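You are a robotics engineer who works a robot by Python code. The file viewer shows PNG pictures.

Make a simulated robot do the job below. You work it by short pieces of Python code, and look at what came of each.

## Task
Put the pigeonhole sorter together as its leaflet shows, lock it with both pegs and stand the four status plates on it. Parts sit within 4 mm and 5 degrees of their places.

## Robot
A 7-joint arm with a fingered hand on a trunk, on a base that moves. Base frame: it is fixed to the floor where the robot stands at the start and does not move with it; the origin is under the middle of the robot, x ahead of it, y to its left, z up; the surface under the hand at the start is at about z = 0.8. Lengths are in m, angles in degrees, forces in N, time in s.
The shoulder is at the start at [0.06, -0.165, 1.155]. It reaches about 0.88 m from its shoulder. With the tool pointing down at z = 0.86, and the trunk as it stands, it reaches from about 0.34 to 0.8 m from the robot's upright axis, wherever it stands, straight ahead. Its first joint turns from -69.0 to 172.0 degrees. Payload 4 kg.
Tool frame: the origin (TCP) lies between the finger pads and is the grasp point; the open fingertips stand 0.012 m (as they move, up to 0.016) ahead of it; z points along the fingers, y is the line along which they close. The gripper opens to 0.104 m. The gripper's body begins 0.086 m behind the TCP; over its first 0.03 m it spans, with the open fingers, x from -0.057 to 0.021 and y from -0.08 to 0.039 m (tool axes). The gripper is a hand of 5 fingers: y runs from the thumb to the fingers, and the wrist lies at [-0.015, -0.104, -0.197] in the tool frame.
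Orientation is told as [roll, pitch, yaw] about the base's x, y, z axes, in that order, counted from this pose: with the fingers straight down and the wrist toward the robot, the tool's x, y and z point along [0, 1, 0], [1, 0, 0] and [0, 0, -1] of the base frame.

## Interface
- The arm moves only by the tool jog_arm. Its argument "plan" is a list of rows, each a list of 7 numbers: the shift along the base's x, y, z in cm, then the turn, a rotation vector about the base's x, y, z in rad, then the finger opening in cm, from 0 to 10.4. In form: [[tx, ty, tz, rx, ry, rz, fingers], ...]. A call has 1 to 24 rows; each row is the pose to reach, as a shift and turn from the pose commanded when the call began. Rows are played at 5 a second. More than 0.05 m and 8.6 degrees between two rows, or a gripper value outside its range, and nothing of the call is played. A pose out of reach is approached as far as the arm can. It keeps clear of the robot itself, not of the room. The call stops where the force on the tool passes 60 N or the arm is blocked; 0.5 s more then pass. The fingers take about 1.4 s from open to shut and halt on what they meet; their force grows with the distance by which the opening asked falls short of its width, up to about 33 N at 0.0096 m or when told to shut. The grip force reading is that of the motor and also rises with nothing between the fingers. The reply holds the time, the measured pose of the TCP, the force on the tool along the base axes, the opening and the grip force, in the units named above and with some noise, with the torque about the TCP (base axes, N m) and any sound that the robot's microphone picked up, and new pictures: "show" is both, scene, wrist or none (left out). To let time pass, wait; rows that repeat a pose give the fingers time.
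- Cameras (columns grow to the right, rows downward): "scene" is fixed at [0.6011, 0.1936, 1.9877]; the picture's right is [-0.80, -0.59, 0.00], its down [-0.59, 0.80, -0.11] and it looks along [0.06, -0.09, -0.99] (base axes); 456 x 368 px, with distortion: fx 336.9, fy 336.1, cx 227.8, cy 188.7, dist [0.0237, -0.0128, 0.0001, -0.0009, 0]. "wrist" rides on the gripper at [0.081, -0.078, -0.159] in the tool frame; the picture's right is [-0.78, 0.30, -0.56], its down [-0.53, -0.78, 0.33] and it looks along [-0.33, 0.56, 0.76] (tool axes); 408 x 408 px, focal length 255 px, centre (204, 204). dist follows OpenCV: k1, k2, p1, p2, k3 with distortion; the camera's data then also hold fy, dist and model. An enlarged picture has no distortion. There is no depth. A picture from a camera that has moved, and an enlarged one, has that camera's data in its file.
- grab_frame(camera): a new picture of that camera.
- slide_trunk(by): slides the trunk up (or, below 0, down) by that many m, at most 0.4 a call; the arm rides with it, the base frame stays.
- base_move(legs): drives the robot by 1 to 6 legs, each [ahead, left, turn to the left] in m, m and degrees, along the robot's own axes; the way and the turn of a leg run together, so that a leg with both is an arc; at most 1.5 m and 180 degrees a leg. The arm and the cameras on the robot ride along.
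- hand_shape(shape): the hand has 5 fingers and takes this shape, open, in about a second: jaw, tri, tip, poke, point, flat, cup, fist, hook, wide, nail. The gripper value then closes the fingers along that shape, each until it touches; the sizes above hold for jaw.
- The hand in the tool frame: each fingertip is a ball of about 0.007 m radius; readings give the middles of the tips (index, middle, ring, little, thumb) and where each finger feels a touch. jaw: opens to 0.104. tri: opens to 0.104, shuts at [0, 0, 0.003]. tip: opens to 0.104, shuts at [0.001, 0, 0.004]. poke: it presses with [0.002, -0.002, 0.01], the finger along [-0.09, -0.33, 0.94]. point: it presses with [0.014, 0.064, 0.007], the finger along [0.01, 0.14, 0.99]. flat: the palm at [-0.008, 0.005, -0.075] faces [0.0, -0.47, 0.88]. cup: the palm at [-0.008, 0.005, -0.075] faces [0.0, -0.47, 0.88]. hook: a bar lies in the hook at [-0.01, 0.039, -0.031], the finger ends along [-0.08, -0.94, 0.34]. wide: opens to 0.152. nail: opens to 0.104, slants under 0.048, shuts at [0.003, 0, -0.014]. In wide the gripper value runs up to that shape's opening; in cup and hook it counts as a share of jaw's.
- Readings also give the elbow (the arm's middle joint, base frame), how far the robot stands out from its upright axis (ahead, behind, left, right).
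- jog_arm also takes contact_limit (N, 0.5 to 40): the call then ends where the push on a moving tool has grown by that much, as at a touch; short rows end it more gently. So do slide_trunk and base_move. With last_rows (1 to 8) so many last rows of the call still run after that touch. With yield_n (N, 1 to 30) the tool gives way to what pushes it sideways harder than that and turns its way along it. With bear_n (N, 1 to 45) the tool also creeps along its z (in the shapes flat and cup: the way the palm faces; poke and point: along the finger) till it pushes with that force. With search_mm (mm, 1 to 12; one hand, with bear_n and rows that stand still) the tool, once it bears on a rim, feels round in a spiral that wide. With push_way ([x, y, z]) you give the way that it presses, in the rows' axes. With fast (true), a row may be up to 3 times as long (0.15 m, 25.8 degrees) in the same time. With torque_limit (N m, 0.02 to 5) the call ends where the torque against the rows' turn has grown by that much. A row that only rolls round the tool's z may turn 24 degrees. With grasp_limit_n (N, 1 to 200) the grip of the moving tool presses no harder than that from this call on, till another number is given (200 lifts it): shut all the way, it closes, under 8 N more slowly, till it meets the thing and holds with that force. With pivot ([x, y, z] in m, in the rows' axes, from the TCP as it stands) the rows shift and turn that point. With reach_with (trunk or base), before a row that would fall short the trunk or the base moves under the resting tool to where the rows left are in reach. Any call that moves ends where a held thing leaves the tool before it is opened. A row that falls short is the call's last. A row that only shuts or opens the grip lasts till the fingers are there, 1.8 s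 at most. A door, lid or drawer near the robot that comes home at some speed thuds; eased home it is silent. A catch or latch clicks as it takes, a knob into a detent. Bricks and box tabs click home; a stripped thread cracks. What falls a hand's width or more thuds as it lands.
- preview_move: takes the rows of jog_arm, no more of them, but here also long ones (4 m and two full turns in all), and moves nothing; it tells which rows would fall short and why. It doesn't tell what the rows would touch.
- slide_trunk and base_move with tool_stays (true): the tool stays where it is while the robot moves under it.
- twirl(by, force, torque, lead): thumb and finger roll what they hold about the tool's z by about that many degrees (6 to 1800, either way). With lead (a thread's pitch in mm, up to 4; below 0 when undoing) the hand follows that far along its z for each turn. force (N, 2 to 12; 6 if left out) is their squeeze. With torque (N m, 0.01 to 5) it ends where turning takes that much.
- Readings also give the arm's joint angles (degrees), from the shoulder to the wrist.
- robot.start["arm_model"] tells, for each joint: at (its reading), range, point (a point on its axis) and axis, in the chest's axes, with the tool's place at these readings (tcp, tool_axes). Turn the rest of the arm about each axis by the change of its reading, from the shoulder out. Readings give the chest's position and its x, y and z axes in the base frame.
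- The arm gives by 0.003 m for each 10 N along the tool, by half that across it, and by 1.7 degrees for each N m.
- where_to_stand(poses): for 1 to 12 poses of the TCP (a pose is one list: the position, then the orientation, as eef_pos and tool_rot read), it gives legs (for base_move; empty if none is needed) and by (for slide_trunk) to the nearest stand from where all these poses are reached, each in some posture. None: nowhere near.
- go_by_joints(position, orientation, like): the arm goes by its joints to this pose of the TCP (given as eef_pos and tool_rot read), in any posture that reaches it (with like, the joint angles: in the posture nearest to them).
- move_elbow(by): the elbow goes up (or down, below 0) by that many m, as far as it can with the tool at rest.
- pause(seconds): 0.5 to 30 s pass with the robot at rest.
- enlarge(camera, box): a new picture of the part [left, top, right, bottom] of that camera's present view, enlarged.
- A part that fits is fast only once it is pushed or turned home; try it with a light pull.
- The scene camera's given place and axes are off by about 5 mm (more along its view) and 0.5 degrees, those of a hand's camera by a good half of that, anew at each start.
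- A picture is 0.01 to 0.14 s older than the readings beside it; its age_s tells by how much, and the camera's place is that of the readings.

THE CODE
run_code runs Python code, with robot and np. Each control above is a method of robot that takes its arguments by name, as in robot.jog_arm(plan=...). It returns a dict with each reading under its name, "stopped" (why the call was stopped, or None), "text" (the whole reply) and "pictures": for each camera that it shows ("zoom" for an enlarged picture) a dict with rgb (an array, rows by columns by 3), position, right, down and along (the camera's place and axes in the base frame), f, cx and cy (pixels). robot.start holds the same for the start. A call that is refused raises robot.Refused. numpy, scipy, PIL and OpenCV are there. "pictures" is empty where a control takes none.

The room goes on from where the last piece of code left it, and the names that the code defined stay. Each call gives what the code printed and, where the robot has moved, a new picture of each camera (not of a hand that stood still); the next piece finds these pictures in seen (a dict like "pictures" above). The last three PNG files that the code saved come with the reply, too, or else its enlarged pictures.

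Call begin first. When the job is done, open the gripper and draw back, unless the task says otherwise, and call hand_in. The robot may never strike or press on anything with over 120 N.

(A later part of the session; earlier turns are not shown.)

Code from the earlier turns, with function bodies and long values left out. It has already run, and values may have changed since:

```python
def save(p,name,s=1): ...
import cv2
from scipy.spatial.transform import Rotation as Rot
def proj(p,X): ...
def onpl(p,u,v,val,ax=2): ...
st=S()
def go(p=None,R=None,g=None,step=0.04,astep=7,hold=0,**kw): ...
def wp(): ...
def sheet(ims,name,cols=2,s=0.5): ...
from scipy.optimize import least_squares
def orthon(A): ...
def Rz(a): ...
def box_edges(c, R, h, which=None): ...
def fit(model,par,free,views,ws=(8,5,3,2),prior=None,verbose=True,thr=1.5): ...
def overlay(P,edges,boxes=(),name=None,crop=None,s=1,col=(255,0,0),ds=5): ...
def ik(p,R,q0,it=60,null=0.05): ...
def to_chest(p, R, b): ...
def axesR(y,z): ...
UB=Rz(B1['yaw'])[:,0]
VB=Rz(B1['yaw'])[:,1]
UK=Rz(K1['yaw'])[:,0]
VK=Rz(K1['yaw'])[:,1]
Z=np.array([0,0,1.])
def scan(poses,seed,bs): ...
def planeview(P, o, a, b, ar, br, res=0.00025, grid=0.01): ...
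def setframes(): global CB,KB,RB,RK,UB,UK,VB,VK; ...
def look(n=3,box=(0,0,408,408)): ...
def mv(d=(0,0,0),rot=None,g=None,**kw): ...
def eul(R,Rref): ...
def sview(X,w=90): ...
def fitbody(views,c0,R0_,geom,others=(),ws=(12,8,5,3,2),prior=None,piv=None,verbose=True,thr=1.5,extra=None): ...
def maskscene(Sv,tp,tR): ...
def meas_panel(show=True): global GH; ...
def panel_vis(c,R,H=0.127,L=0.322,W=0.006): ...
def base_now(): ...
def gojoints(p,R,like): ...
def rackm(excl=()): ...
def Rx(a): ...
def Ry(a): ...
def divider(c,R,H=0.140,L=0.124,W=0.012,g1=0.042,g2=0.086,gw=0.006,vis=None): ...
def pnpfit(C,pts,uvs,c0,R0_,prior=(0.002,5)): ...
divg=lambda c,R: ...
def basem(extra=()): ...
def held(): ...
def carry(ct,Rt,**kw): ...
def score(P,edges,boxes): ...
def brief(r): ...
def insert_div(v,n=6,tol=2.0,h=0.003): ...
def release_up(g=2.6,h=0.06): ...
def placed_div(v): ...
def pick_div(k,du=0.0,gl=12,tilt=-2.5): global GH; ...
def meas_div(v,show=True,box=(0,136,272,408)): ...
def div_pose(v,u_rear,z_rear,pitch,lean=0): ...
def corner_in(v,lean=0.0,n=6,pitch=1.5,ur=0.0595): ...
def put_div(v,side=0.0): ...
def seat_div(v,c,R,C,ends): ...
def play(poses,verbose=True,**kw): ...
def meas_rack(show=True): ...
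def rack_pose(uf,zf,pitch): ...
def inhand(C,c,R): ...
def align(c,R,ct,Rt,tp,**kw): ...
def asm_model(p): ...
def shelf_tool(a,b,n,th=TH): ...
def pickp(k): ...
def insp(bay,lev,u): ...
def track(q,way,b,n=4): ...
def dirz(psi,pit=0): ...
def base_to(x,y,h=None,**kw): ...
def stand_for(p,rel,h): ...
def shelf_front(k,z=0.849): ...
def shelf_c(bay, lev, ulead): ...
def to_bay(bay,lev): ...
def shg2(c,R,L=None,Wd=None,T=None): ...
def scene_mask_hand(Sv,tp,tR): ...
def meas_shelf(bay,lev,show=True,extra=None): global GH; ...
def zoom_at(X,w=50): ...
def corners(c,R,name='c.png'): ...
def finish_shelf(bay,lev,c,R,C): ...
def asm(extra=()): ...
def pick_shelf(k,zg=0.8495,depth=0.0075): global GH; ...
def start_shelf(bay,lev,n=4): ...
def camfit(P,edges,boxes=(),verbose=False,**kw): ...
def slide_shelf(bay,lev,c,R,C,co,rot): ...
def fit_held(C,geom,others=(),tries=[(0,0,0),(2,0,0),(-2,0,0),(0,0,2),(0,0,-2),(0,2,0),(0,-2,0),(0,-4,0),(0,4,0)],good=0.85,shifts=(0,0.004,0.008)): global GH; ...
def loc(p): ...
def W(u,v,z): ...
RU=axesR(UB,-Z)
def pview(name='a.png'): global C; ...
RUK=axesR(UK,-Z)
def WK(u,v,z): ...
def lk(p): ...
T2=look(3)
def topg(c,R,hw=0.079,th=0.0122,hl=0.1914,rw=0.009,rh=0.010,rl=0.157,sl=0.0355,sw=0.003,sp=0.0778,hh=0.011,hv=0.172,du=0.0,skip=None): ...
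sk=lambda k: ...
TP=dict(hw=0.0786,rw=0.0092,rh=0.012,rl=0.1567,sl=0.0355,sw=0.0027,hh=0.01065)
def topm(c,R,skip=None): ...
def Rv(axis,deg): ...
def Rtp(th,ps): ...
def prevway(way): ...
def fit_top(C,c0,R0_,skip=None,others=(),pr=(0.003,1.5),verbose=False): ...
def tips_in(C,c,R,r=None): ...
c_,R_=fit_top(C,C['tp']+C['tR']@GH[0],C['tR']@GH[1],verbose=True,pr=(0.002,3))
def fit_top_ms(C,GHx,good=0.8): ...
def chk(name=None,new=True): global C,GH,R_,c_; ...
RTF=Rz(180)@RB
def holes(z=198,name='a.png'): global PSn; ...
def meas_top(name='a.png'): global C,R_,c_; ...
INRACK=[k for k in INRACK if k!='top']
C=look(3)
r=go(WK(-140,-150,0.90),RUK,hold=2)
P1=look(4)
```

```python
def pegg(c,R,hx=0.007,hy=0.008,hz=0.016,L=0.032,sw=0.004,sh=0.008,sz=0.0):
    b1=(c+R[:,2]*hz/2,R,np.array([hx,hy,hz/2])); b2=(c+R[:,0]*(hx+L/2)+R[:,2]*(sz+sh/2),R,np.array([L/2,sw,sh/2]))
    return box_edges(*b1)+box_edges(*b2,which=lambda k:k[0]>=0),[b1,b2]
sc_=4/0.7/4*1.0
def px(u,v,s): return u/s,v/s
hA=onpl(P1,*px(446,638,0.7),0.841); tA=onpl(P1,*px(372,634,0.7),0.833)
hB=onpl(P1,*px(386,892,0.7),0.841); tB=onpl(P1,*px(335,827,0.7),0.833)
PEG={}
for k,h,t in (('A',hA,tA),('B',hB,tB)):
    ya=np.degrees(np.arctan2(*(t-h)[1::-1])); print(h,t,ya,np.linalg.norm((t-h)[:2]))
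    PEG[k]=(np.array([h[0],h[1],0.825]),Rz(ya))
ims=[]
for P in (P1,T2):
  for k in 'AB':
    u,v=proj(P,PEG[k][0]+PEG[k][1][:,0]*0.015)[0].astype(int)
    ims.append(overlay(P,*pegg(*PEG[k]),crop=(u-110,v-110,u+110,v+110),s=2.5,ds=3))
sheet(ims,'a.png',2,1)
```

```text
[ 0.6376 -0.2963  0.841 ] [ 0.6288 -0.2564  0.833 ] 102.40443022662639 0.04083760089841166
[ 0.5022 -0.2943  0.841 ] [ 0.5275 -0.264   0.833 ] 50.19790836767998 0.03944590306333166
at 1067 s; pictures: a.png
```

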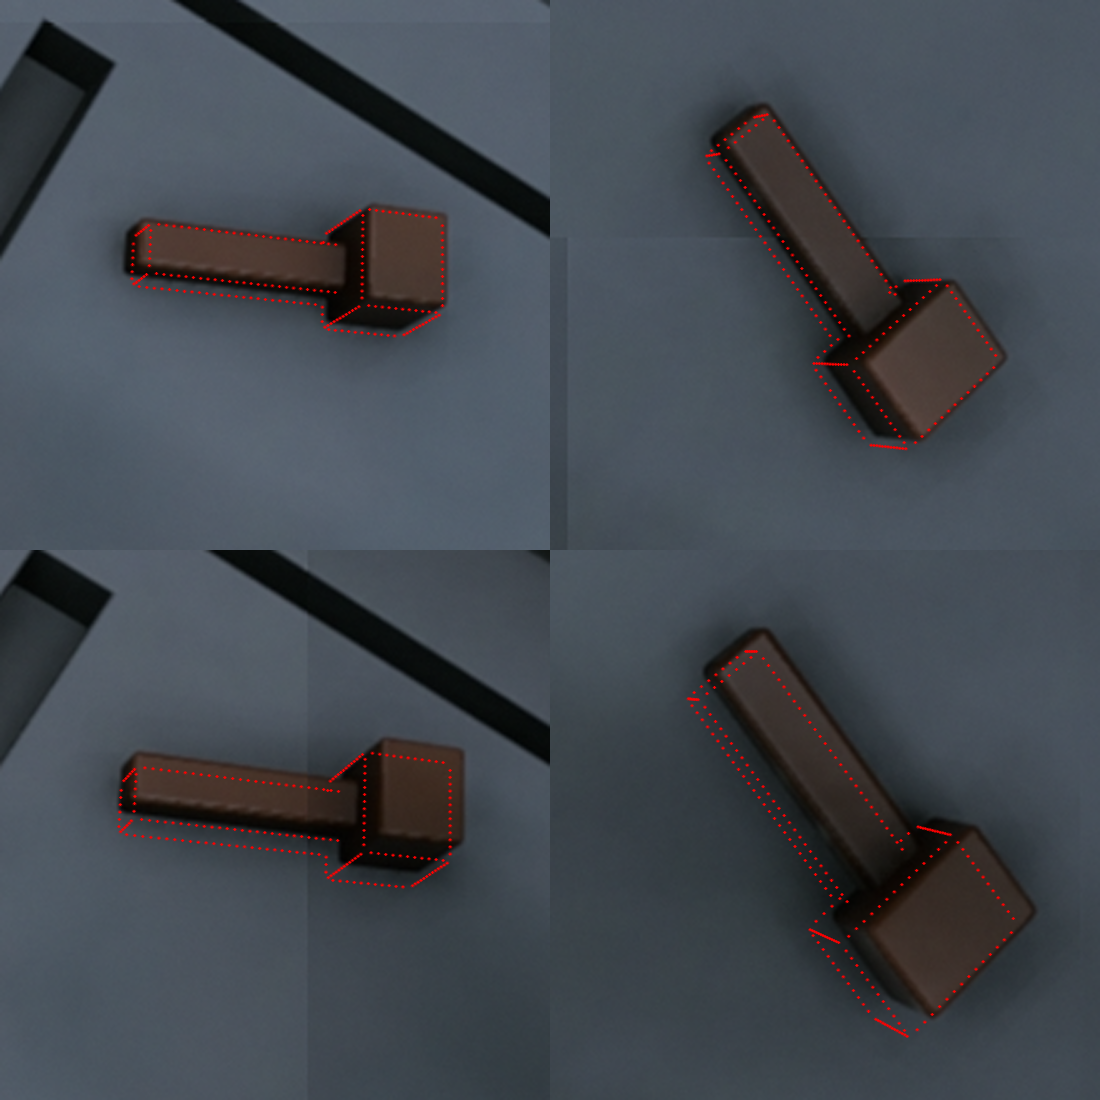

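```python
def Rx_(xd): return axesR(np.cross(-Z,xd),-Z)     # tool down, x along xd
RPI=Rx_(UB)
print(st.last['joint angles'],base_now())
seedm=np.array([88,30,-105,80,-120,90,-55.])
bs=[(round((UK*d+VK*l)[0],3),round((UK*d+VK*l)[1],3),h,zc) for d in (0.03,) for l in (-0.05,0.1,0.25,0.4,0.55,0.7,0.85) for h in (-45,-28,-10,10) for zc in (1.27,1.38)]
for nm,poses in [('insR',[(W(-60,-172,151),RPI),(W(-16,-172,151),RPI),(W(-60,-172,200),RPI)]),('insL',[(W(-60,172,151),RPI),(W(-16,172,151),RPI),(W(-60,172,200),RPI)]),
   ('pick',[(PEG[k][0]+Z*dz,Rx_(PEG[k][1][:,0])) for k in 'AB' for dz in (0.013,0.1)])]:
    o=scan(poses,seedm,bs); print(nm)
    for m,bb,ms in o[:6]:
        q,_=ik(*to_chest(*poses[0],bb),seedm,it=30); print('  ',round(m),[float(x) for x in bb],ms,q.round(0))
```

```text
[90.1, 59.4, -93.5, 81.0, -94.3, 49.9, -172.2] (0.1159, 0.3223, -27.9, 1.2726)
insR
   39 [0.222, 0.821, -45.0, 1.27] [40. 42. 39.] [  88.   40. -105.   67. -124.   72.  -88.]
   37 [0.222, 0.821, 10.0, 1.38] [44. 48. 37.] [  34.  103.  -96.   80. -119.   37.  -60.]
   37 [0.222, 0.821, -10.0, 1.27] [37. 37. 37.] [  65.   93.  -83.   88. -127.   72.  -84.]
   36 [0.222, 0.821, -45.0, 1.38] [36. 40. 38.] [  77.   34. -106.   57. -128.   62.  -84.]
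   35 [0.222, 0.821, -28.0, 1.27] [36. 38. 35.] [  84.   66.  -98.   80. -128.   76.  -86.]
   34 [0.222, 0.821, -10.0, 1.38] [34. 36. 35.] [  54.   84.  -88.   79. -130.   59.  -74.]
insL
   24 [0.222, 0.821, -45.0, 1.38] [25. 26. 24.] [  85.   16. -121.  100. -123.   90.  -31.]
   23 [0.222, 0.821, -45.0, 1.27] [23. 24. 23.] [ 102.   17. -120.  109. -109.   92.  -33.]
   21 [0.188, 0.675, -28.0, 1.27] [22. 21. 22.] [ 105.   11. -123.  115.  -94.   93.   -9.]
   21 [0.188, 0.675, -28.0, 1.38] [21. 21. 21.] [  87.   11. -124.  106. -110.   94.   -8.]
   19 [0.154, 0.529, -10.0, 1.38] [20. 19. 20.] [  86.    5. -123.  100.  -97.   95.    7.]
   19 [0.154, 0.529, -10.0, 1.27] [21. 19. 20.] [ 104.    6. -121.  109.  -81.   94.    5.]
pick
   14 [0.018, -0.055, -10.0, 1.27] [28. 25. 14. 23.] [  77.   35. -112.   72. -116.   26. -144.]
   9 [0.018, -0.055, 10.0, 1.27] [35. 30.  9. 18.] [  66.   64.  -99.   86. -129.   28. -135.]
   7 [0.018, -0.055, -10.0, 1.38] [23. 29.  7. 12.] [  68.   24. -120.   52. -107.   11. -149.]
   6 [0.018, -0.055, -28.0, 1.27] [ 6. 11. 19. 28.] [  74.    9. -108.   54. -100.   28. -166.]
   1 [0.018, -0.055, 10.0, 1.38] [28. 33.  1.  7.] [  52.   53.  -95.   68. -136.   17. -131.]
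   -26 [0.086, 0.237, -10.0, 1.38] [-26.  -2.   7.  16.] [  64.   34. -144.   22. -152.  -35.  -91.]
at 1067 s; pictures: none, as the robot has not moved
```

```python
r=go([0.48,-0.10,1.10],Rx_(PEG['B'][1][:,0]))
r=base_to(0.1175,0.33,0)
r=base_to(0.025,-0.04,0)
def pegfit(C,c,R,free=('x','y','c'),ex={},verbose=False):
    def mod(p):
        pp=dict(PG); pp.update({k:p[k] for k in ex})
        return pegg(c+np.array([p['x'],p['y'],0]),Rz(p['c'])@R,**pp)
    p=fit(mod,dict(x=0.,y=0.,c=0.,**ex),list(free)+list(ex),[C],ws=(14,8,5,3,2),verbose=verbose)
    print('sc %.2f'%score(C,*mod(p)),end=' ')
    return c+np.array([p['x'],p['y'],0]),Rz(p['c'])@R,{k:p[k] for k in ex}
PG=dict(hx=0.007,hy=0.008,hz=0.016,L=0.034,sw=0.004,sh=0.008)
k='B'; cp,Rp=PEG[k]
r=go(cp+Z*0.15,Rx_(Rp[:,0])); r=go(cp+Z*0.05,hold=2); print(r['joint angles'])
PB=(120,120,280,330)
C=look(4); cp,Rp,ex=pegfit(C,cp,Rp,ex=dict(PG),verbose=True); print(cp,np.degrees(np.arctan2(Rp[1,0],Rp[0,0])))
def pegshow(C,c,R,name='a.png',w=200,s=2.2,**kw):
    u,v=proj(C,c+R[:,0]*0.012)[0].astype(int); u=max(u,w);v=max(v,w)
    pp=dict(PG); pp.update(kw); return overlay(C,*pegg(c,R,**pp),name,crop=(u-w,v-w,u+w,v+w),s=s,ds=4)
pegshow(C,cp,Rp,**ex);
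```

```text
t1068 pos [0.4804, -0.0992, 1.0997] rot [0.2, 0.0, -39.5] F [0.9, -0.5, 0.3] M [0.03, 0.0, 0.04] w 0.0296 gf 0.0 err mm [ 0.4  0.8 -0.3]
t1070 pos [0.6398, 0.1237, 1.0995] rot [-0.1, -0.1, -10.9] F [-0.3, 1.2, -0.4] M [0.0, -0.02, 0.03] w 0.0296 gf 0.0 [0.1135, 0.3346, 0.2] [96.9, 63.0, -93.2, 121.6, -121.3, 78.9, -106.9] [0.1162, 0.3241, 1.2732]
t1073 pos [0.5517, -0.2421, 1.1003] rot [-0.2, -0.2, -10.8] F [0.1, 0.9, 0.2] M [0.0, -0.03, 0.0] w 0.0296 gf 0.1 [0.0281, -0.0376, 0.3] [96.9, 62.7, -93.2, 121.6, -121.3, 79.0, -106.8] [0.0306, -0.0456, 1.2727]
t1075 pos [0.502, -0.2973, 0.9727] rot [-0.1, -0.2, -39.9] F [0.4, 0.0, 0.8] M [0.01, -0.02, -0.03] w 0.0296 gf 0.1 err mm [-0.2 -3.  -2.3]
t1076 pos [0.5023, -0.2951, 0.8758] rot [-0.1, -0.1, -39.9] F [0.43, -0.34, -0.97] M [-0.02, 0.0, 0.02] w 0.0296 gf 0.0 err mm [ 0.1 -0.8  0.8]
[71.8, 59.9, -106.5, 117.2, -151.2, 79.6, -64.9]
n 134 med 0.06 x=0.0016(0.0002) y=-0.0050(0.0002) c=-0.3369(0.2701) hx=0.0053(0.0002) hy=0.0093(0.0002) hz=-0.0001(0.0005) L=0.0371(0.0002) sw=0.0052(0.0001) sh=0.0000(0.0003)
sc 0.84 [ 0.5039 -0.2993  0.825 ] 49.86101915582296
at 1076 s; pictures: scene, wrist, a.png
```

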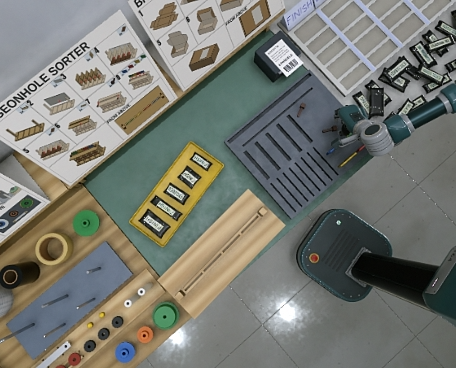

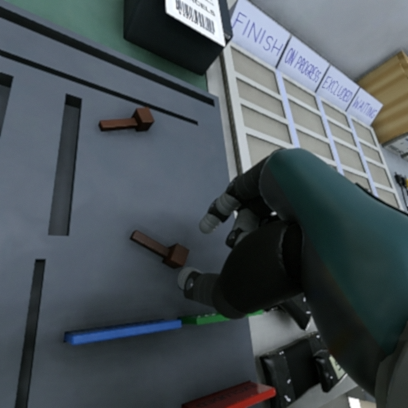

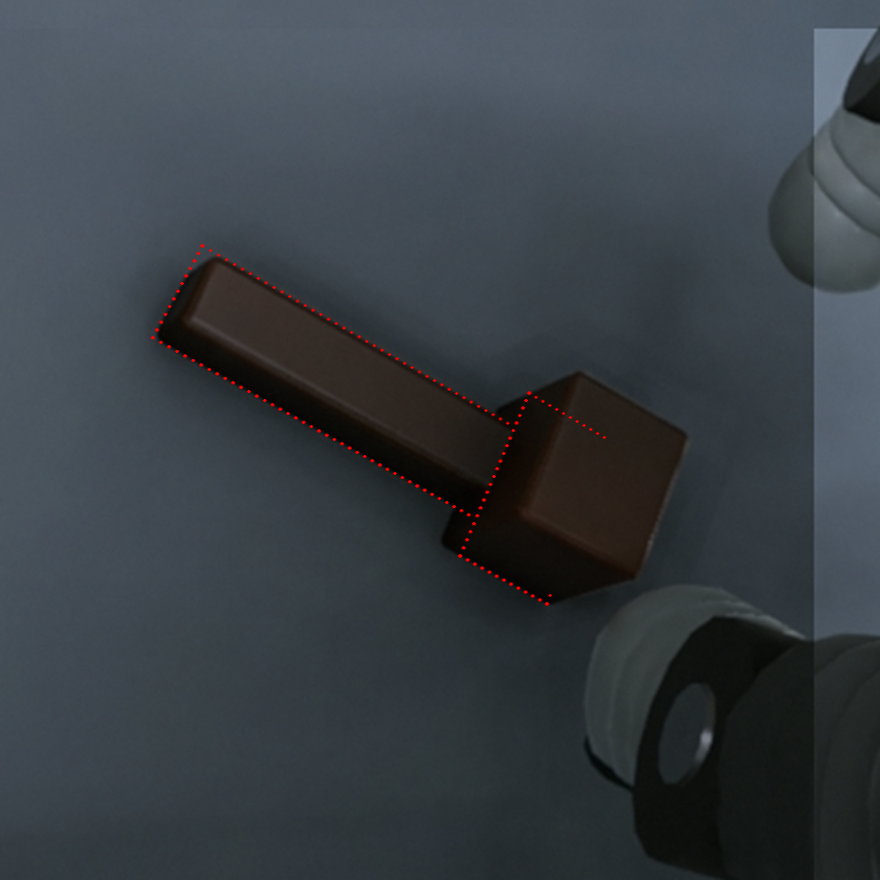

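```python
u0,v0=proj(C,cp+Rp[:,0]*0.012)[0].astype(int)-200
obs=np.array([(581,372),(689,436),(637,579),(523,514),(550,604),(441,545),(495,412),(217,256),(187,320),(158,338),(518,425),(487,490)])/2.2+[u0,v0]
def pts(v):
    x,y,a,hx,hy,hz,L,sw,st_,sb=v; R=Rz(a); c=np.array([x,y,0.825])
    Q=np.array([(hx,-hy,hz),(-hx,-hy,hz),(-hx,hy,hz),(hx,hy,hz),(-hx,hy,0),(hx,hy,0),(hx,-hy,0),(hx+L,-sw,st_),(hx+L,sw,st_),(hx+L,sw,sb),(hx,-sw,st_),(hx,sw,st_)])
    return c+Q@R.T
s=least_squares(lambda v:(proj(C,pts(v))-obs).ravel(),[0.503,-0.296,50,0.007,0.008,0.016,0.034,0.004,0.008,0],x_scale='jac')
print(s.x[:3],(s.x[3:]*1000).round(1),s.fun.round(1))
```

```text
[ 0.5034 -0.2973 50.016 ] [ 6.7  7.6 18.  34.2  3.5  8.   0.7] [-0.5 -0.3  0.3  0.3  0.2 -0.5 -0.4 -0.5 -0.4 -0.1 -1.  -0.7  0.6 -1.2  0.8  0.  -1.   0.1  0.1  0.1 -0.2  1.6  1.6  1.1]
at 1076 s; pictures: none, as the robot has not moved
```

```python
PG=dict(hx=0.0069,hy=0.0078,hz=0.018,L=0.0342,sw=0.0038,sh=0.0076,sz=0.0005)
cp=np.array([s.x[0],s.x[1],0.825]); Rp=Rz(s.x[2])
def look2(n=4,box=(0,100,306,406)):
    C=look(n,box) if False else look(n); C['mask']=np.full_like(C['mask'],255); return C
r=align(C['tp'],C['tR'],cp+Z*0.032,Rx_(Rp[:,0]),C['tp'],g=2.7,hold=2)
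C=look2(); cp,Rp,_=pegfit(C,cp,Rp,verbose=True); print(((Rp.T@(C['tp']-cp))*1000).round(1),eul(C['tR'],Rx_(Rp[:,0])),r['fingertips'])
pegshow(C,cp,Rp);
```

```text
t1077 pos [0.5047, -0.297, 0.8568] rot [-0.2, 0.1, -39.8] F [0.33, -0.11, -0.38] M [-0.02, -0.03, 0.01] w 0.0252 gf 0.1 err mm [ 0.3 -0.5  0.7]
n 168 med 0.37 x=0.0013(0.0001) y=0.0005(0.0001) c=-0.1021(0.2289)
sc 0.80 [-0.1  0.1 32.3] [-0.01 -0.   -0.24] [[-0.0002, 0.0207, 0.0043], [-0.0091, -0.0036, -0.0474], [-0.0249, -0.0071, -0.0551], [-0.0369, -0.0076, -0.0628], [-0.0006, -0.0201, 0.0035]]
at 1077 s; pictures: scene, wrist, a.png
```

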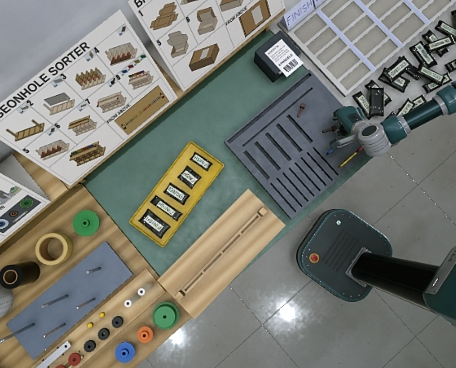

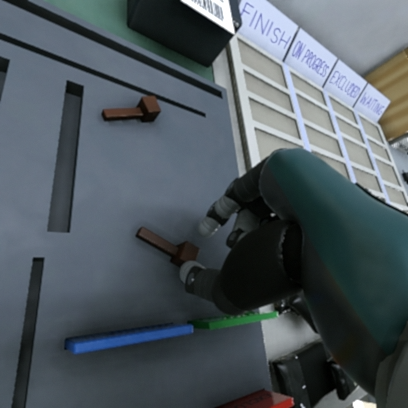

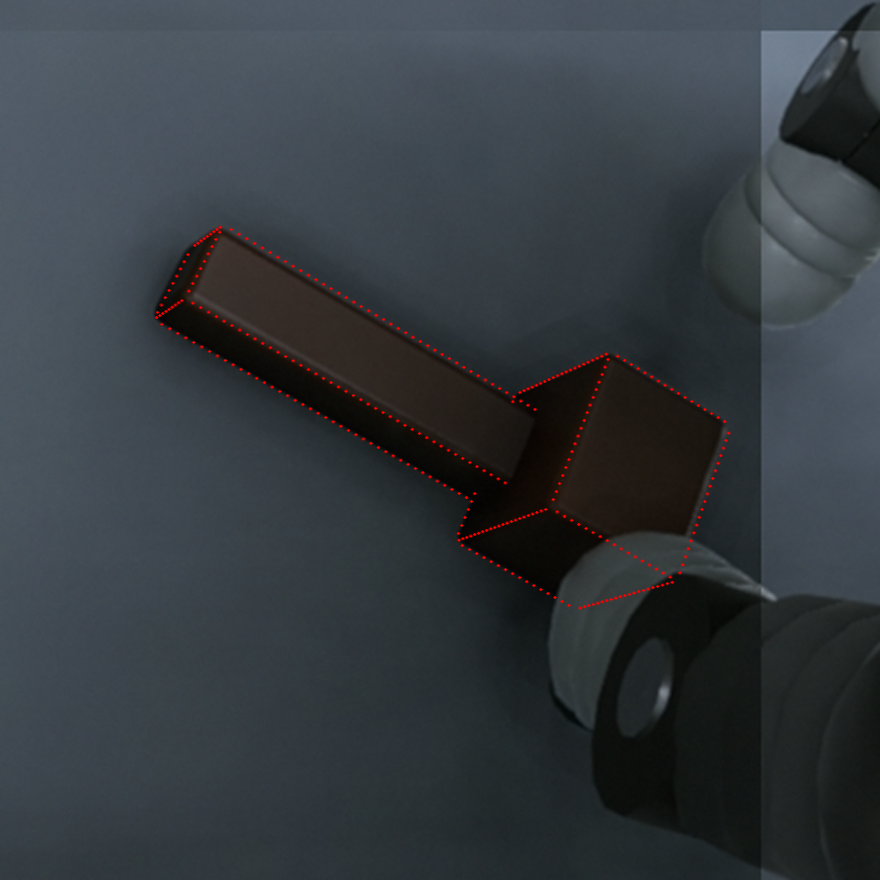

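```python
r=mv(-Z*0.0185,step=0.003,contact_limit=3,hold=1); print(r.get('touch'))
r=go(g=0,grasp_limit_n=12,hold=4); print(r['touch'],r['fingertips'])
r=mv(Z*0.025,step=0.005,hold=2); print(r['touch'])
def handmask(C,r=None):
    # mask the thumb and index tips by their readings
    r=r or st.last; mk=np.full(C['rgb'].shape[:2],255,np.uint8); n=C['n']
    for k,rad,ext in ((4,0.0105,np.array([0,-0.02,-0.02])),(0,0.008,None)):
        t=np.array(r['fingertips'][k])
        if k==0: continue
        for f in np.linspace(0,1,6):
            X=C['tp']+C['tR']@(t+ext*f); u,v=proj(C,X)[0]; cv2.circle(mk,(int(u),int(v)),int(rad*C['f']/((X-C['position'])@C['along'])),0,-1)
    C['mask']=mk; return C
def peg_held(C,GHx,others=()):
    c0=C['tp']+C['tR']@GHx[0]; R0_=orthon(C['tR']@GHx[1]); best=None; g_=lambda c,R:pegg(c,R,**PG)
    for a in [(0,0,0),(0,4,0),(0,-4,0),(0,0,4),(0,0,-4),(0,9,0),(0,-9,0)]:
        dR=R0_@Rot.from_rotvec(np.radians(a)).as_matrix()@R0_.T; pv=C['tp']
        c,R=fitbody([C],pv+dR@(c0-pv),dR@R0_,g_,others,prior=dict(x=0.001,y=0.001,z=0.001,a=4,b=4,c=4),ws=(12,8,5,3,2),piv=pv,verbose=False)
        s_=score(C,g_(c,R)[0],g_(c,R)[1]+list(others))
        if best is None or s_>best[0]: best=(s_,c,R)
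        if s_>0.85: break
    print('sc %.2f'%best[0],end=' '); return best[1],best[2]
GP0=(np.array([0,0,0.0138]),np.diag([1.,-1,-1])); 
C=handmask(look(4)); c_,R_=peg_held(C,GP0); GH=inhand(C,c_,R_); print((GH[0]*1000).round(1),eul(GH[1],GP0[1])); pegshow(C,c_,R_);
```

```text
t1079 pos [0.5036, -0.2995, 0.8371] rot [-0.1, -0.1, -39.9] F [0.2, -0.4, 0.0] M [0.03, -0.02, 0.0] w 0.0258 gf 0.0 err mm [-0.8 -3.  -0.5]
None
t1081 pos [0.5035, -0.2994, 0.8373] rot [-0.2, -0.1, -39.8] F [-0.2, -0.02, 0.37] M [-0.01, 0.02, 0.01] w 0.0123 gf 11.5 err mm [-0.9 -2.9 -0.3]
[[0.0, 0.0107, 0.0047], None, None, None, [0.0004, -0.0057, 0.0024]] [[0.0008, 0.0143, 0.0038], [-0.0086, -0.0028, -0.0559], [-0.0243, -0.0072, -0.0631], [-0.0357, -0.0077, -0.069], [0.0003, -0.0117, 0.003]]
t1082 pos [0.5049, -0.2984, 0.8625] rot [-0.1, -0.1, -39.8] F [0.15, -0.21, 0.25] M [0.0, -0.01, 0.02] w 0.0123 gf 12.1 err mm [ 0.5 -1.9 -0.1]
[[0.0008, 0.0092, 0.004], None, None, None, [0.0005, -0.0065, 0.0035]]
sc 0.86 [-0.1  2.6 12.5] [2.02 0.55 2.74]
at 1082 s; pictures: scene, wrist, a.png
```

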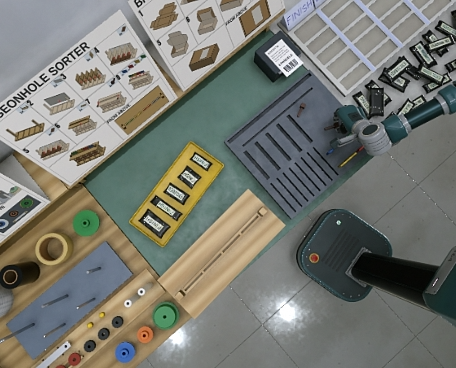

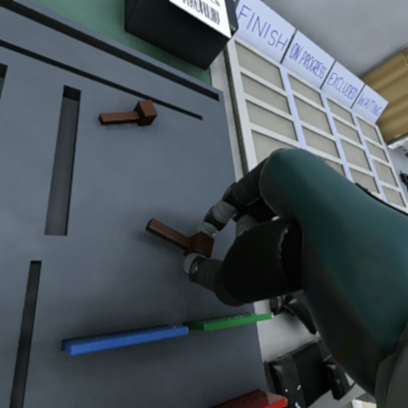

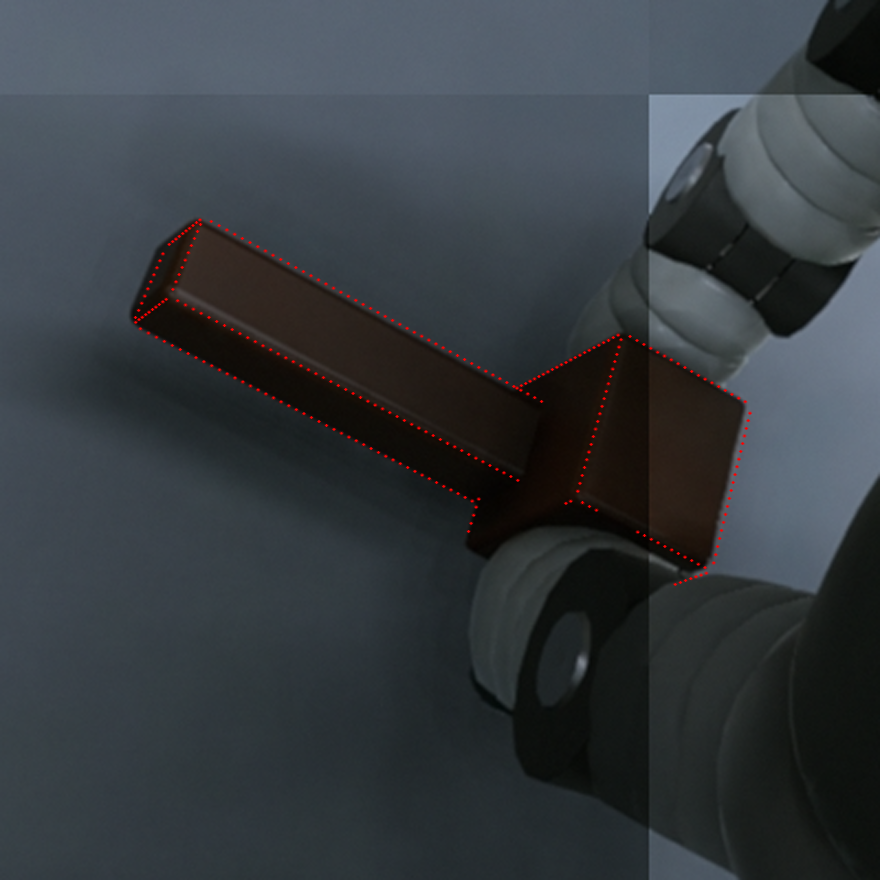

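```python
r=mv(Z*0.06,step=0.015); r=go([0.53,-0.29,1.06],step=0.025); print(r['joint angles'])
seedm=np.array(r['joint angles'])
poses=[(W(-60,-172,151),RPI),(W(-16,-172,151),RPI),(W(-60,-172,230),RPI)]
bs=[(round((UK*0.03+VK*l)[0],3),round((UK*0.03+VK*l)[1],3),h,1.27) for l in (0.4,0.5,0.6,0.7) for h in (-45,-28,-10,0)]
for m,bb,ms in scan(poses,np.array([88,40,-105,80,-120,80,-60.]),bs): print(round(m),[float(x) for x in bb],ms,ik(*to_chest(*poses[0],bb),np.array([88,40,-105,80,-120,80,-60.]),it=30)[0].round(0))
```

```text
t1083 pos [0.5044, -0.2983, 0.9211] rot [-0.1, 0.0, -39.8] F [0.4, 0.1, -0.4] M [0.05, 0.04, -0.01] w 0.0123 gf 11.9 err mm [ 0.  -1.8 -1.5]
t1086 pos [0.5299, -0.2917, 1.0602] rot [-0.2, -0.1, -39.8] F [0.3, -1.0, -0.5] M [-0.01, 0.01, 0.0] w 0.0106 gf 12.0 err mm [-0.1 -1.7  0.2]
[89.0, 63.3, -92.4, 123.1, -128.9, 94.2, -80.5]
27 [0.188, 0.675, 0.0, 1.27] [30. 30. 27.] [  51.  104.  -77.  114. -127.   81.  -59.]
26 [0.188, 0.675, -45.0, 1.27] [30. 32. 26.] [  93.   36. -110.   91. -123.   85.  -65.]
23 [0.165, 0.578, -45.0, 1.27] [25. 27. 23.] [  97.   27. -116.  100. -117.   90.  -50.]
23 [0.143, 0.48, -45.0, 1.27] [24. 24. 23.] [ 101.   14. -119.  103. -108.   91.  -35.]
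20 [0.12, 0.383, -28.0, 1.27] [21. 21. 20.] [ 104.   18. -122.  112. -100.   94.  -17.]
19 [0.12, 0.383, -45.0, 1.27] [22. 19. 22.] [ 102.   -1. -119.  101.  -99.   93.  -25.]
19 [0.188, 0.675, -28.0, 1.27] [25. 27. 19.] [  88.   62. -104.  103. -128.   90.  -64.]
17 [0.143, 0.48, -28.0, 1.27] [18. 20. 17.] [ 100.   36. -120.  114. -111.   97.  -30.]
15 [0.188, 0.675, -10.0, 1.27] [25. 25. 15.] [  68.   89.  -85.  111. -131.   90.  -64.]
15 [0.165, 0.578, -28.0, 1.27] [19. 22. 15.] [  94.   52. -113.  111. -122.   96.  -47.]
12 [0.12, 0.383, -10.0, 1.27] [14. 15. 12.] [ 102.   43. -123.  123. -104.  101.  -11.]
9 [0.165, 0.578, 0.0, 1.27] [19. 17.  9.] [  58.   95.  -79.  124. -127.   96.  -47.]
5 [0.165, 0.578, -10.0, 1.27] [14. 16.  5.] [  79.   80.  -96.  121. -128.  101.  -49.]
5 [0.12, 0.383, 0.0, 1.27] [ 9. 11.  5.] [  99.   59. -120.  129. -108.  106.  -10.]
5 [0.143, 0.48, -10.0, 1.27] [10. 13.  5.] [  94.   64. -114.  125. -118.  105.  -29.]
-20 [0.143, 0.48, 0.0, 1.27] [  6.   9. -20.] [  80.   80. -100.  130. -122.  109.  -31.]
at 1086 s; pictures: scene, wrist
```

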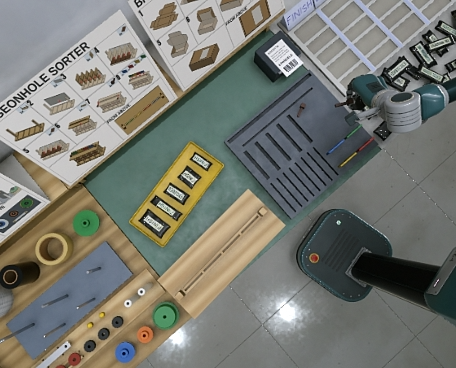

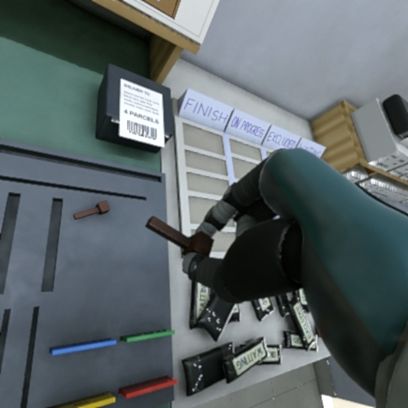

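```python
def xdir(a): return np.array([np.cos(np.radians(a)),np.sin(np.radians(a)),0])
r=go([0.028+0.55,-0.038-0.06,1.07],Rx_(xdir(40)),step=0.025,astep=4); print(r['joint angles'])
r=base_to(0.028,-0.038,-22)
r=base_to(0.148,0.50,-45)
print(loc(st.p))
r=go(W(-62,-172,215),RPI,step=0.02,astep=4); print(r['joint angles'])
r=go(W(-60,-172,170),RPI,step=0.01,hold=2); print(r['joint angles'])
C=handmask(look(4)); save(C,'a.png',0.7)
c_,R_=peg_held(C,GH); GH=inhand(C,c_,R_); print((GH[0]*1000).round(1),eul(GH[1],GP0[1])); pegshow(C,c_,R_,'b.png',w=260,s=1.8);
```

```text
t1088 pos [0.5797, -0.1001, 1.0695] rot [0.0, -0.1, -49.9] F [0.9, -0.2, 0.1] M [-0.04, 0.0, 0.02] w 0.0109 gf 12.0 err mm [ 1.7 -2.1 -0.5]
[88.3, 26.0, -89.6, 102.6, -122.8, 111.3, -58.9]
t1089 pos [0.5169, -0.303, 1.0697] rot [0.1, -0.1, -72.2] F [-0.6, -0.5, 0.2] M [0.01, 0.01, 0.0] w 0.0109 gf 11.8 [0.0273, -0.0431, -21.6] [88.3, 25.8, -89.6, 102.4, -122.8, 111.2, -59.0] [0.0313, -0.0458, 1.2779]
t1094 pos [0.4956, 0.0634, 1.0684] rot [0.0, 0.0, -95.5] F [0.2, -0.1, 0.4] M [0.0, 0.05, -0.01] w 0.0108 gf 11.8 [0.1502, 0.4957, -45.1] [88.3, 25.8, -89.6, 102.4, -122.8, 111.2, -59.0] [0.1525, 0.4916, 1.2789]
[ -41.2 -213.2  242.7]
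t1095 pos [0.4778, 0.107, 1.0425] rot [0.1, -0.3, -98.7] F [-0.5, 0.0, 0.2] M [0.02, 0.0, 0.03] w 0.0112 gf 12.2 err mm [-3.9 -1.5  0.9]
[84.8, 23.2, -90.7, 107.4, -122.3, 115.7, -48.1]
t1097 pos [0.4816, 0.1049, 0.9959] rot [0.1, -0.2, -98.7] F [-0.18, -0.15, 0.01] M [0.0, 0.0, 0.02] w 0.0112 gf 12.2 err mm [-2.1 -3.3 -0.7]
[88.3, 21.6, -102.1, 105.6, -120.0, 106.3, -42.8]
sc 0.90 [ 0.1  3.1 13.6] [0.15 1.6  0.51]
at 1097 s; pictures: scene, wrist, a.png, b.png
```

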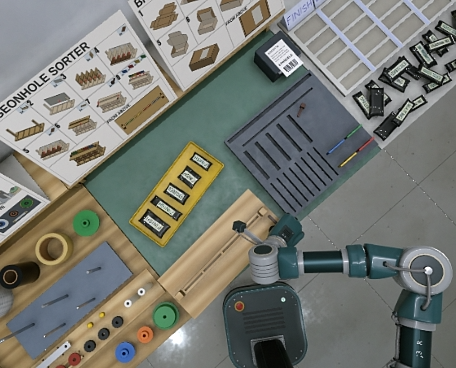

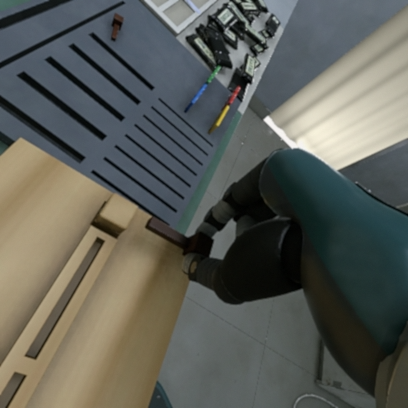

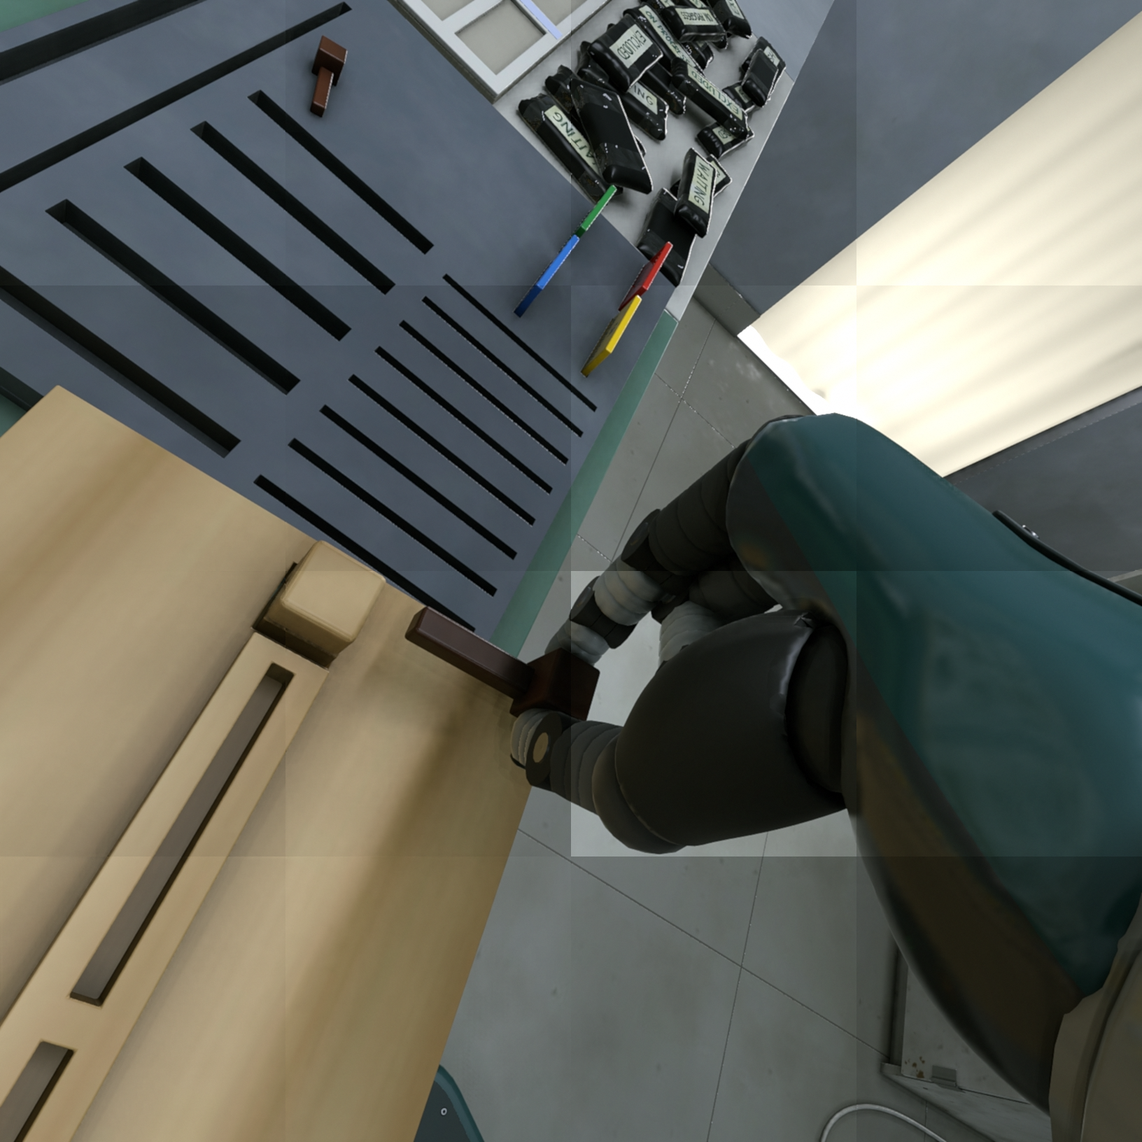

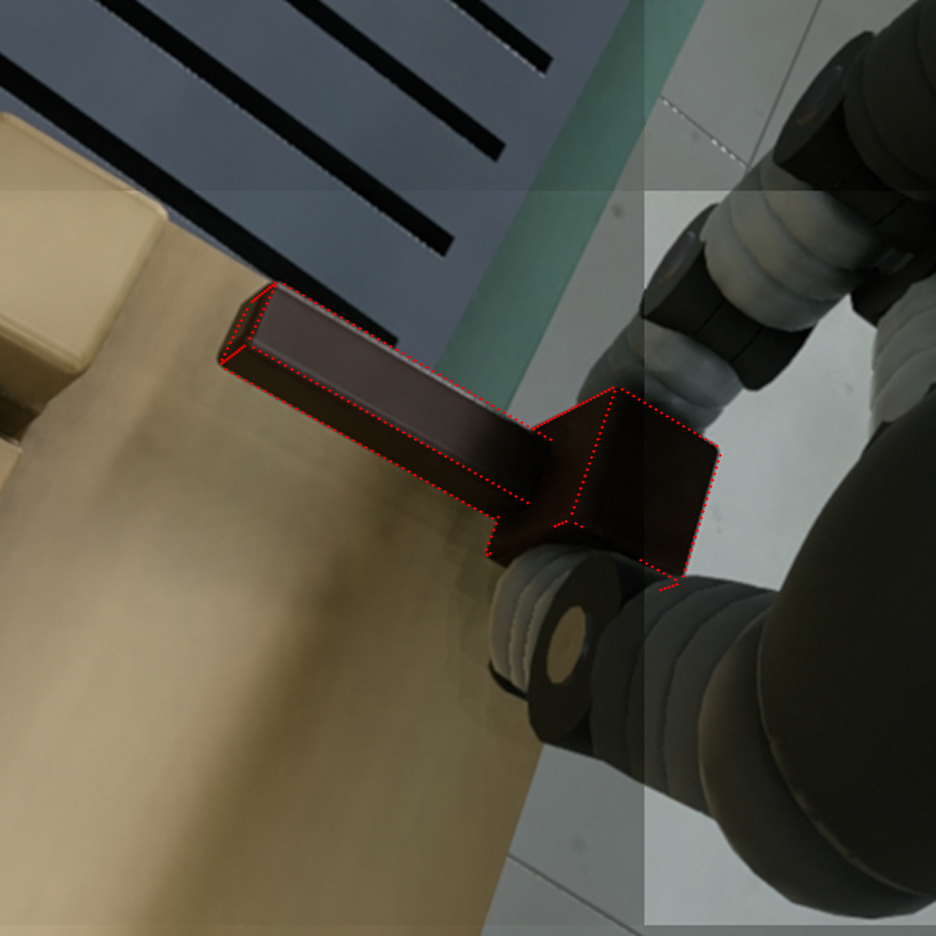

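```python
cTF=W(0,-0.7,141.5); RTS=Rz(0.13)@RB
POSTS=[(W(0,s*172,153),RB,np.array([0.0098,0.0098,0.0115])) for s in (1,-1)]
def topasm(extra=()):
    e_,b_=topm(cTF,RTS,skip=lambda k:k[2]>=0); return e_,b_+POSTS+list(extra)
def see_peg(name='a.png',w=330,s=1.4):
    global C,c_,R_,GH
    C=look(4); m0=C['mask']
    C=camfit(C,*topasm(pegg(C['tp']+C['tR']@GH[0],C['tR']@GH[1],**PG)[1]),verbose=True)
    handmask(C); c_,R_=peg_held(C,GH,others=POSTS); GH=inhand(C,c_,R_)
    tip=c_+R_[:,0]*(PG['hx']+PG['L'])+R_[:,2]*PG['sz']
    print('GH',(GH[0]*1000).round(1),eul(GH[1],GP0[1]),'| head',loc(c_),'tip bottom',loc(tip),'rot',eul(R_,RB),'tcp',loc(C['tp']))
    e_,b_=topasm(); e2,b2=pegg(c_,R_,**PG); e3=[]
    for P_ in POSTS: e3+=box_edges(*P_,which=lambda k:k[2]>=0)
    u,v=proj(C,tip)[0].astype(int); overlay(C,e_+e2+e3,b_+b2,name,crop=(max(u-w,0),v-w,u+w,v+w),s=s,ds=5)
    return c_,R_
see_peg()
r=align(c_,R_,W(-56,-172,143.5),RB,C['tp'],step=0.004,contact_limit=3,hold=2)
see_peg();
```

```text
cam score 0.78 [-1.8 -1.1 -0.5]
sc 0.89 GH [-0.1  3.3 14.1] [0.23 1.53 0.56] | head [ -63.3 -177.1  157.4] tip bottom [ -22.2 -176.9  156.9] rot [-0.04  1.43  0.36] tcp [ -63.2 -173.8  171.5]
t1098 pos [0.4897, 0.1122, 0.9835] rot [1.2, 0.1, -98.7] F [0.22, -0.24, -0.35] M [0.02, 0.01, -0.01] w 0.0112 gf 11.8 err mm [-1.6 -0.1  0.8]
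cam score 0.74 [-0.5 -0.7 -0. ]
sc 0.91 GH [ 0.3  3.5 14.1] [-0.48  0.62  1.24] | head [ -54.8 -170.7  144.1] tip bottom [ -13.7 -170.   144.9] rot [-0.43 -0.4   0.96] tcp [ -55.3 -167.3  158.2]
at 1098 s; pictures: scene, wrist, a.png
```

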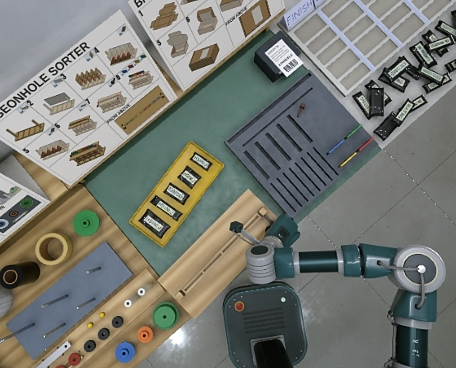

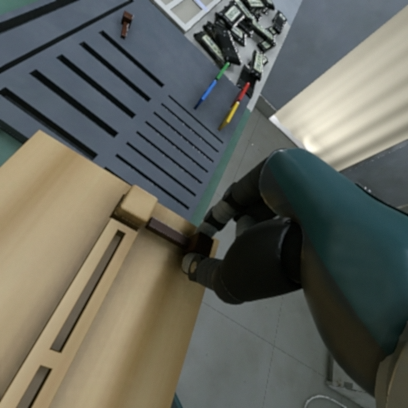

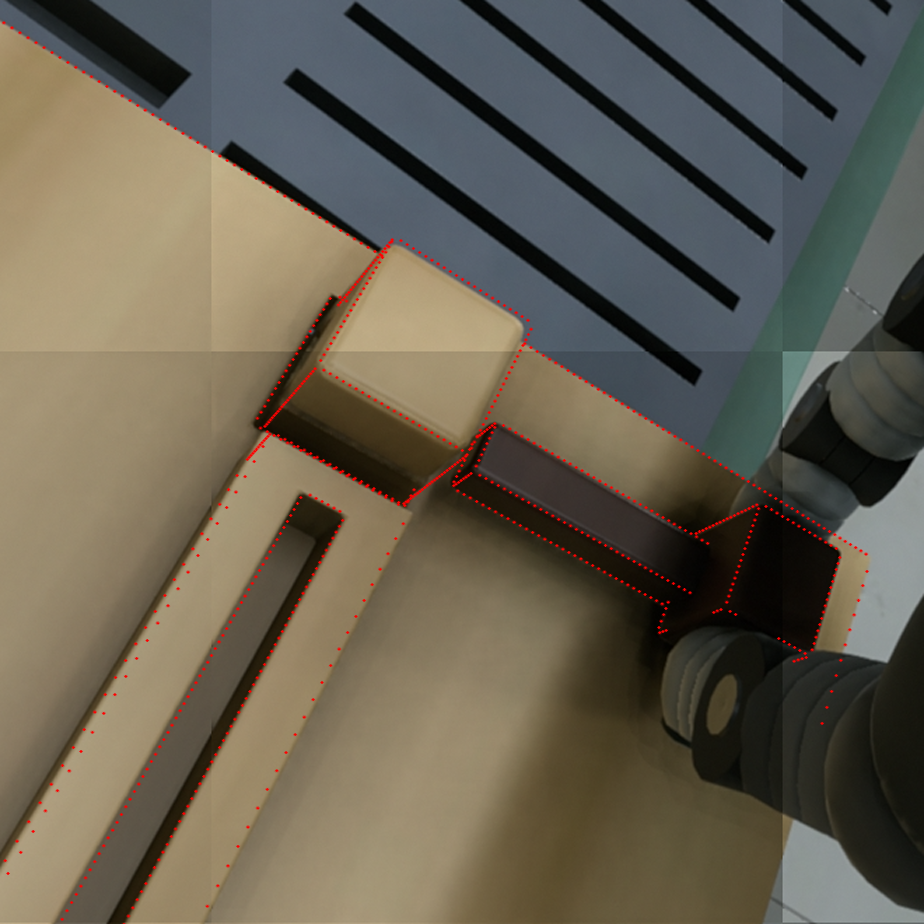

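```python
TP.update(rw=0.010,sw=0.003)
r=mv(-VB*0.0012-UB*0.001,rot=(0,0,-0.7))
r=mv(-Z*0.005,step=0.001,contact_limit=1.5,hold=2); print(r['stopped'],r['fingertips'])
def see_peg_flat(v0,name='a.png',w=300,s=1.5):
    global C,c_,R_
    C=look(4)
    c0=C['tp']+C['tR']@GH[0]; R0_=C['tR']@GH[1]
    C=camfit(C,*topasm(pegg(c0,R0_,**PG)[1]),verbose=True); handmask(C)
    c0=C['tp']+C['tR']@GH[0]; d=c0-C['position']; c0=C['position']+d*(cTF[2]-C['position'][2])/d[2]
    def mod(p):
        e_,b_=pegg(c0+np.array([p['x'],p['y'],0]),Rz(p['c']),**PG); return e_,b_+POSTS
    p=fit(mod,dict(x=0.,y=0.,c=np.degrees(np.arctan2(R0_[1,0],R0_[0,0]))),['x','y','c'],[C],ws=(12,8,5,3,2),verbose=False)
    c_=c0+np.array([p['x'],p['y'],0]); R_=Rz(p['c']); tip=c_+R_[:,0]*(PG['hx']+PG['L'])
    print('sc %.2f'%score(C,*mod(p)),'head',loc(c_),'tip',loc(tip),'yaw',eul(R_,RB)[2],'tcp',loc(C['tp']),'GH',(inhand(C,c_,R_)[0]*1000).round(1))
    e_,b_=topasm(); e2,b2=pegg(c_,R_,**PG); e3=[]
    for P_ in POSTS: e3+=box_edges(*P_,which=lambda k:k[2]>=0)
    u,v=proj(C,W(-20,v0,145))[0].astype(int); a=overlay(C,e_+e2+e3,b_+b2,None,crop=(max(u-w,0),v-w,max(u-w,0)+2*w,v+w),s=700/(2*w),ds=5)
    S_=sview(W(-10,v0,149),62); a2=planeview(S_,W(0,v0,149.5),-VB,-UB,(-0.025,0.025),(-0.025,0.045),res=0.0001,grid=0.005)
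    save(np.hstack([a[:700,:700],a2[:700]]),name)
see_peg_flat(-172)
```

```text
t1099 pos [0.4893, 0.1101, 0.9827] rot [1.2, 0.1, -99.6] F [-0.3, -0.7, -0.1] M [-0.01, 0.0, -0.01] w 0.0112 gf 12.3 err mm [-0.9 -1.1 -0. ]
t1100 pos [0.49, 0.1097, 0.9782] rot [1.2, 0.1, -99.8] F [-0.15, -0.25, 0.06] M [-0.02, 0.01, 0.02] w 0.0112 gf 11.9 err mm [-0.2 -1.5  0.5]
None [[0.0016, 0.0135, 0.0041], [-0.008, -0.002, -0.0589], [-0.025, -0.0054, -0.0663], [-0.0375, -0.0054, -0.0716], [0.0008, -0.0123, 0.0029]]
cam score 0.97 [-1.7 -1.7  0.6]
sc 0.86 head [ -54.  -170.7  141.5] tip [ -12.9 -171.2  141.5] yaw -0.7 tcp [ -55.9 -168.9  152.6] GH [ 1.7  1.8 11.1]
at 1100 s; pictures: scene, wrist, a.png
```

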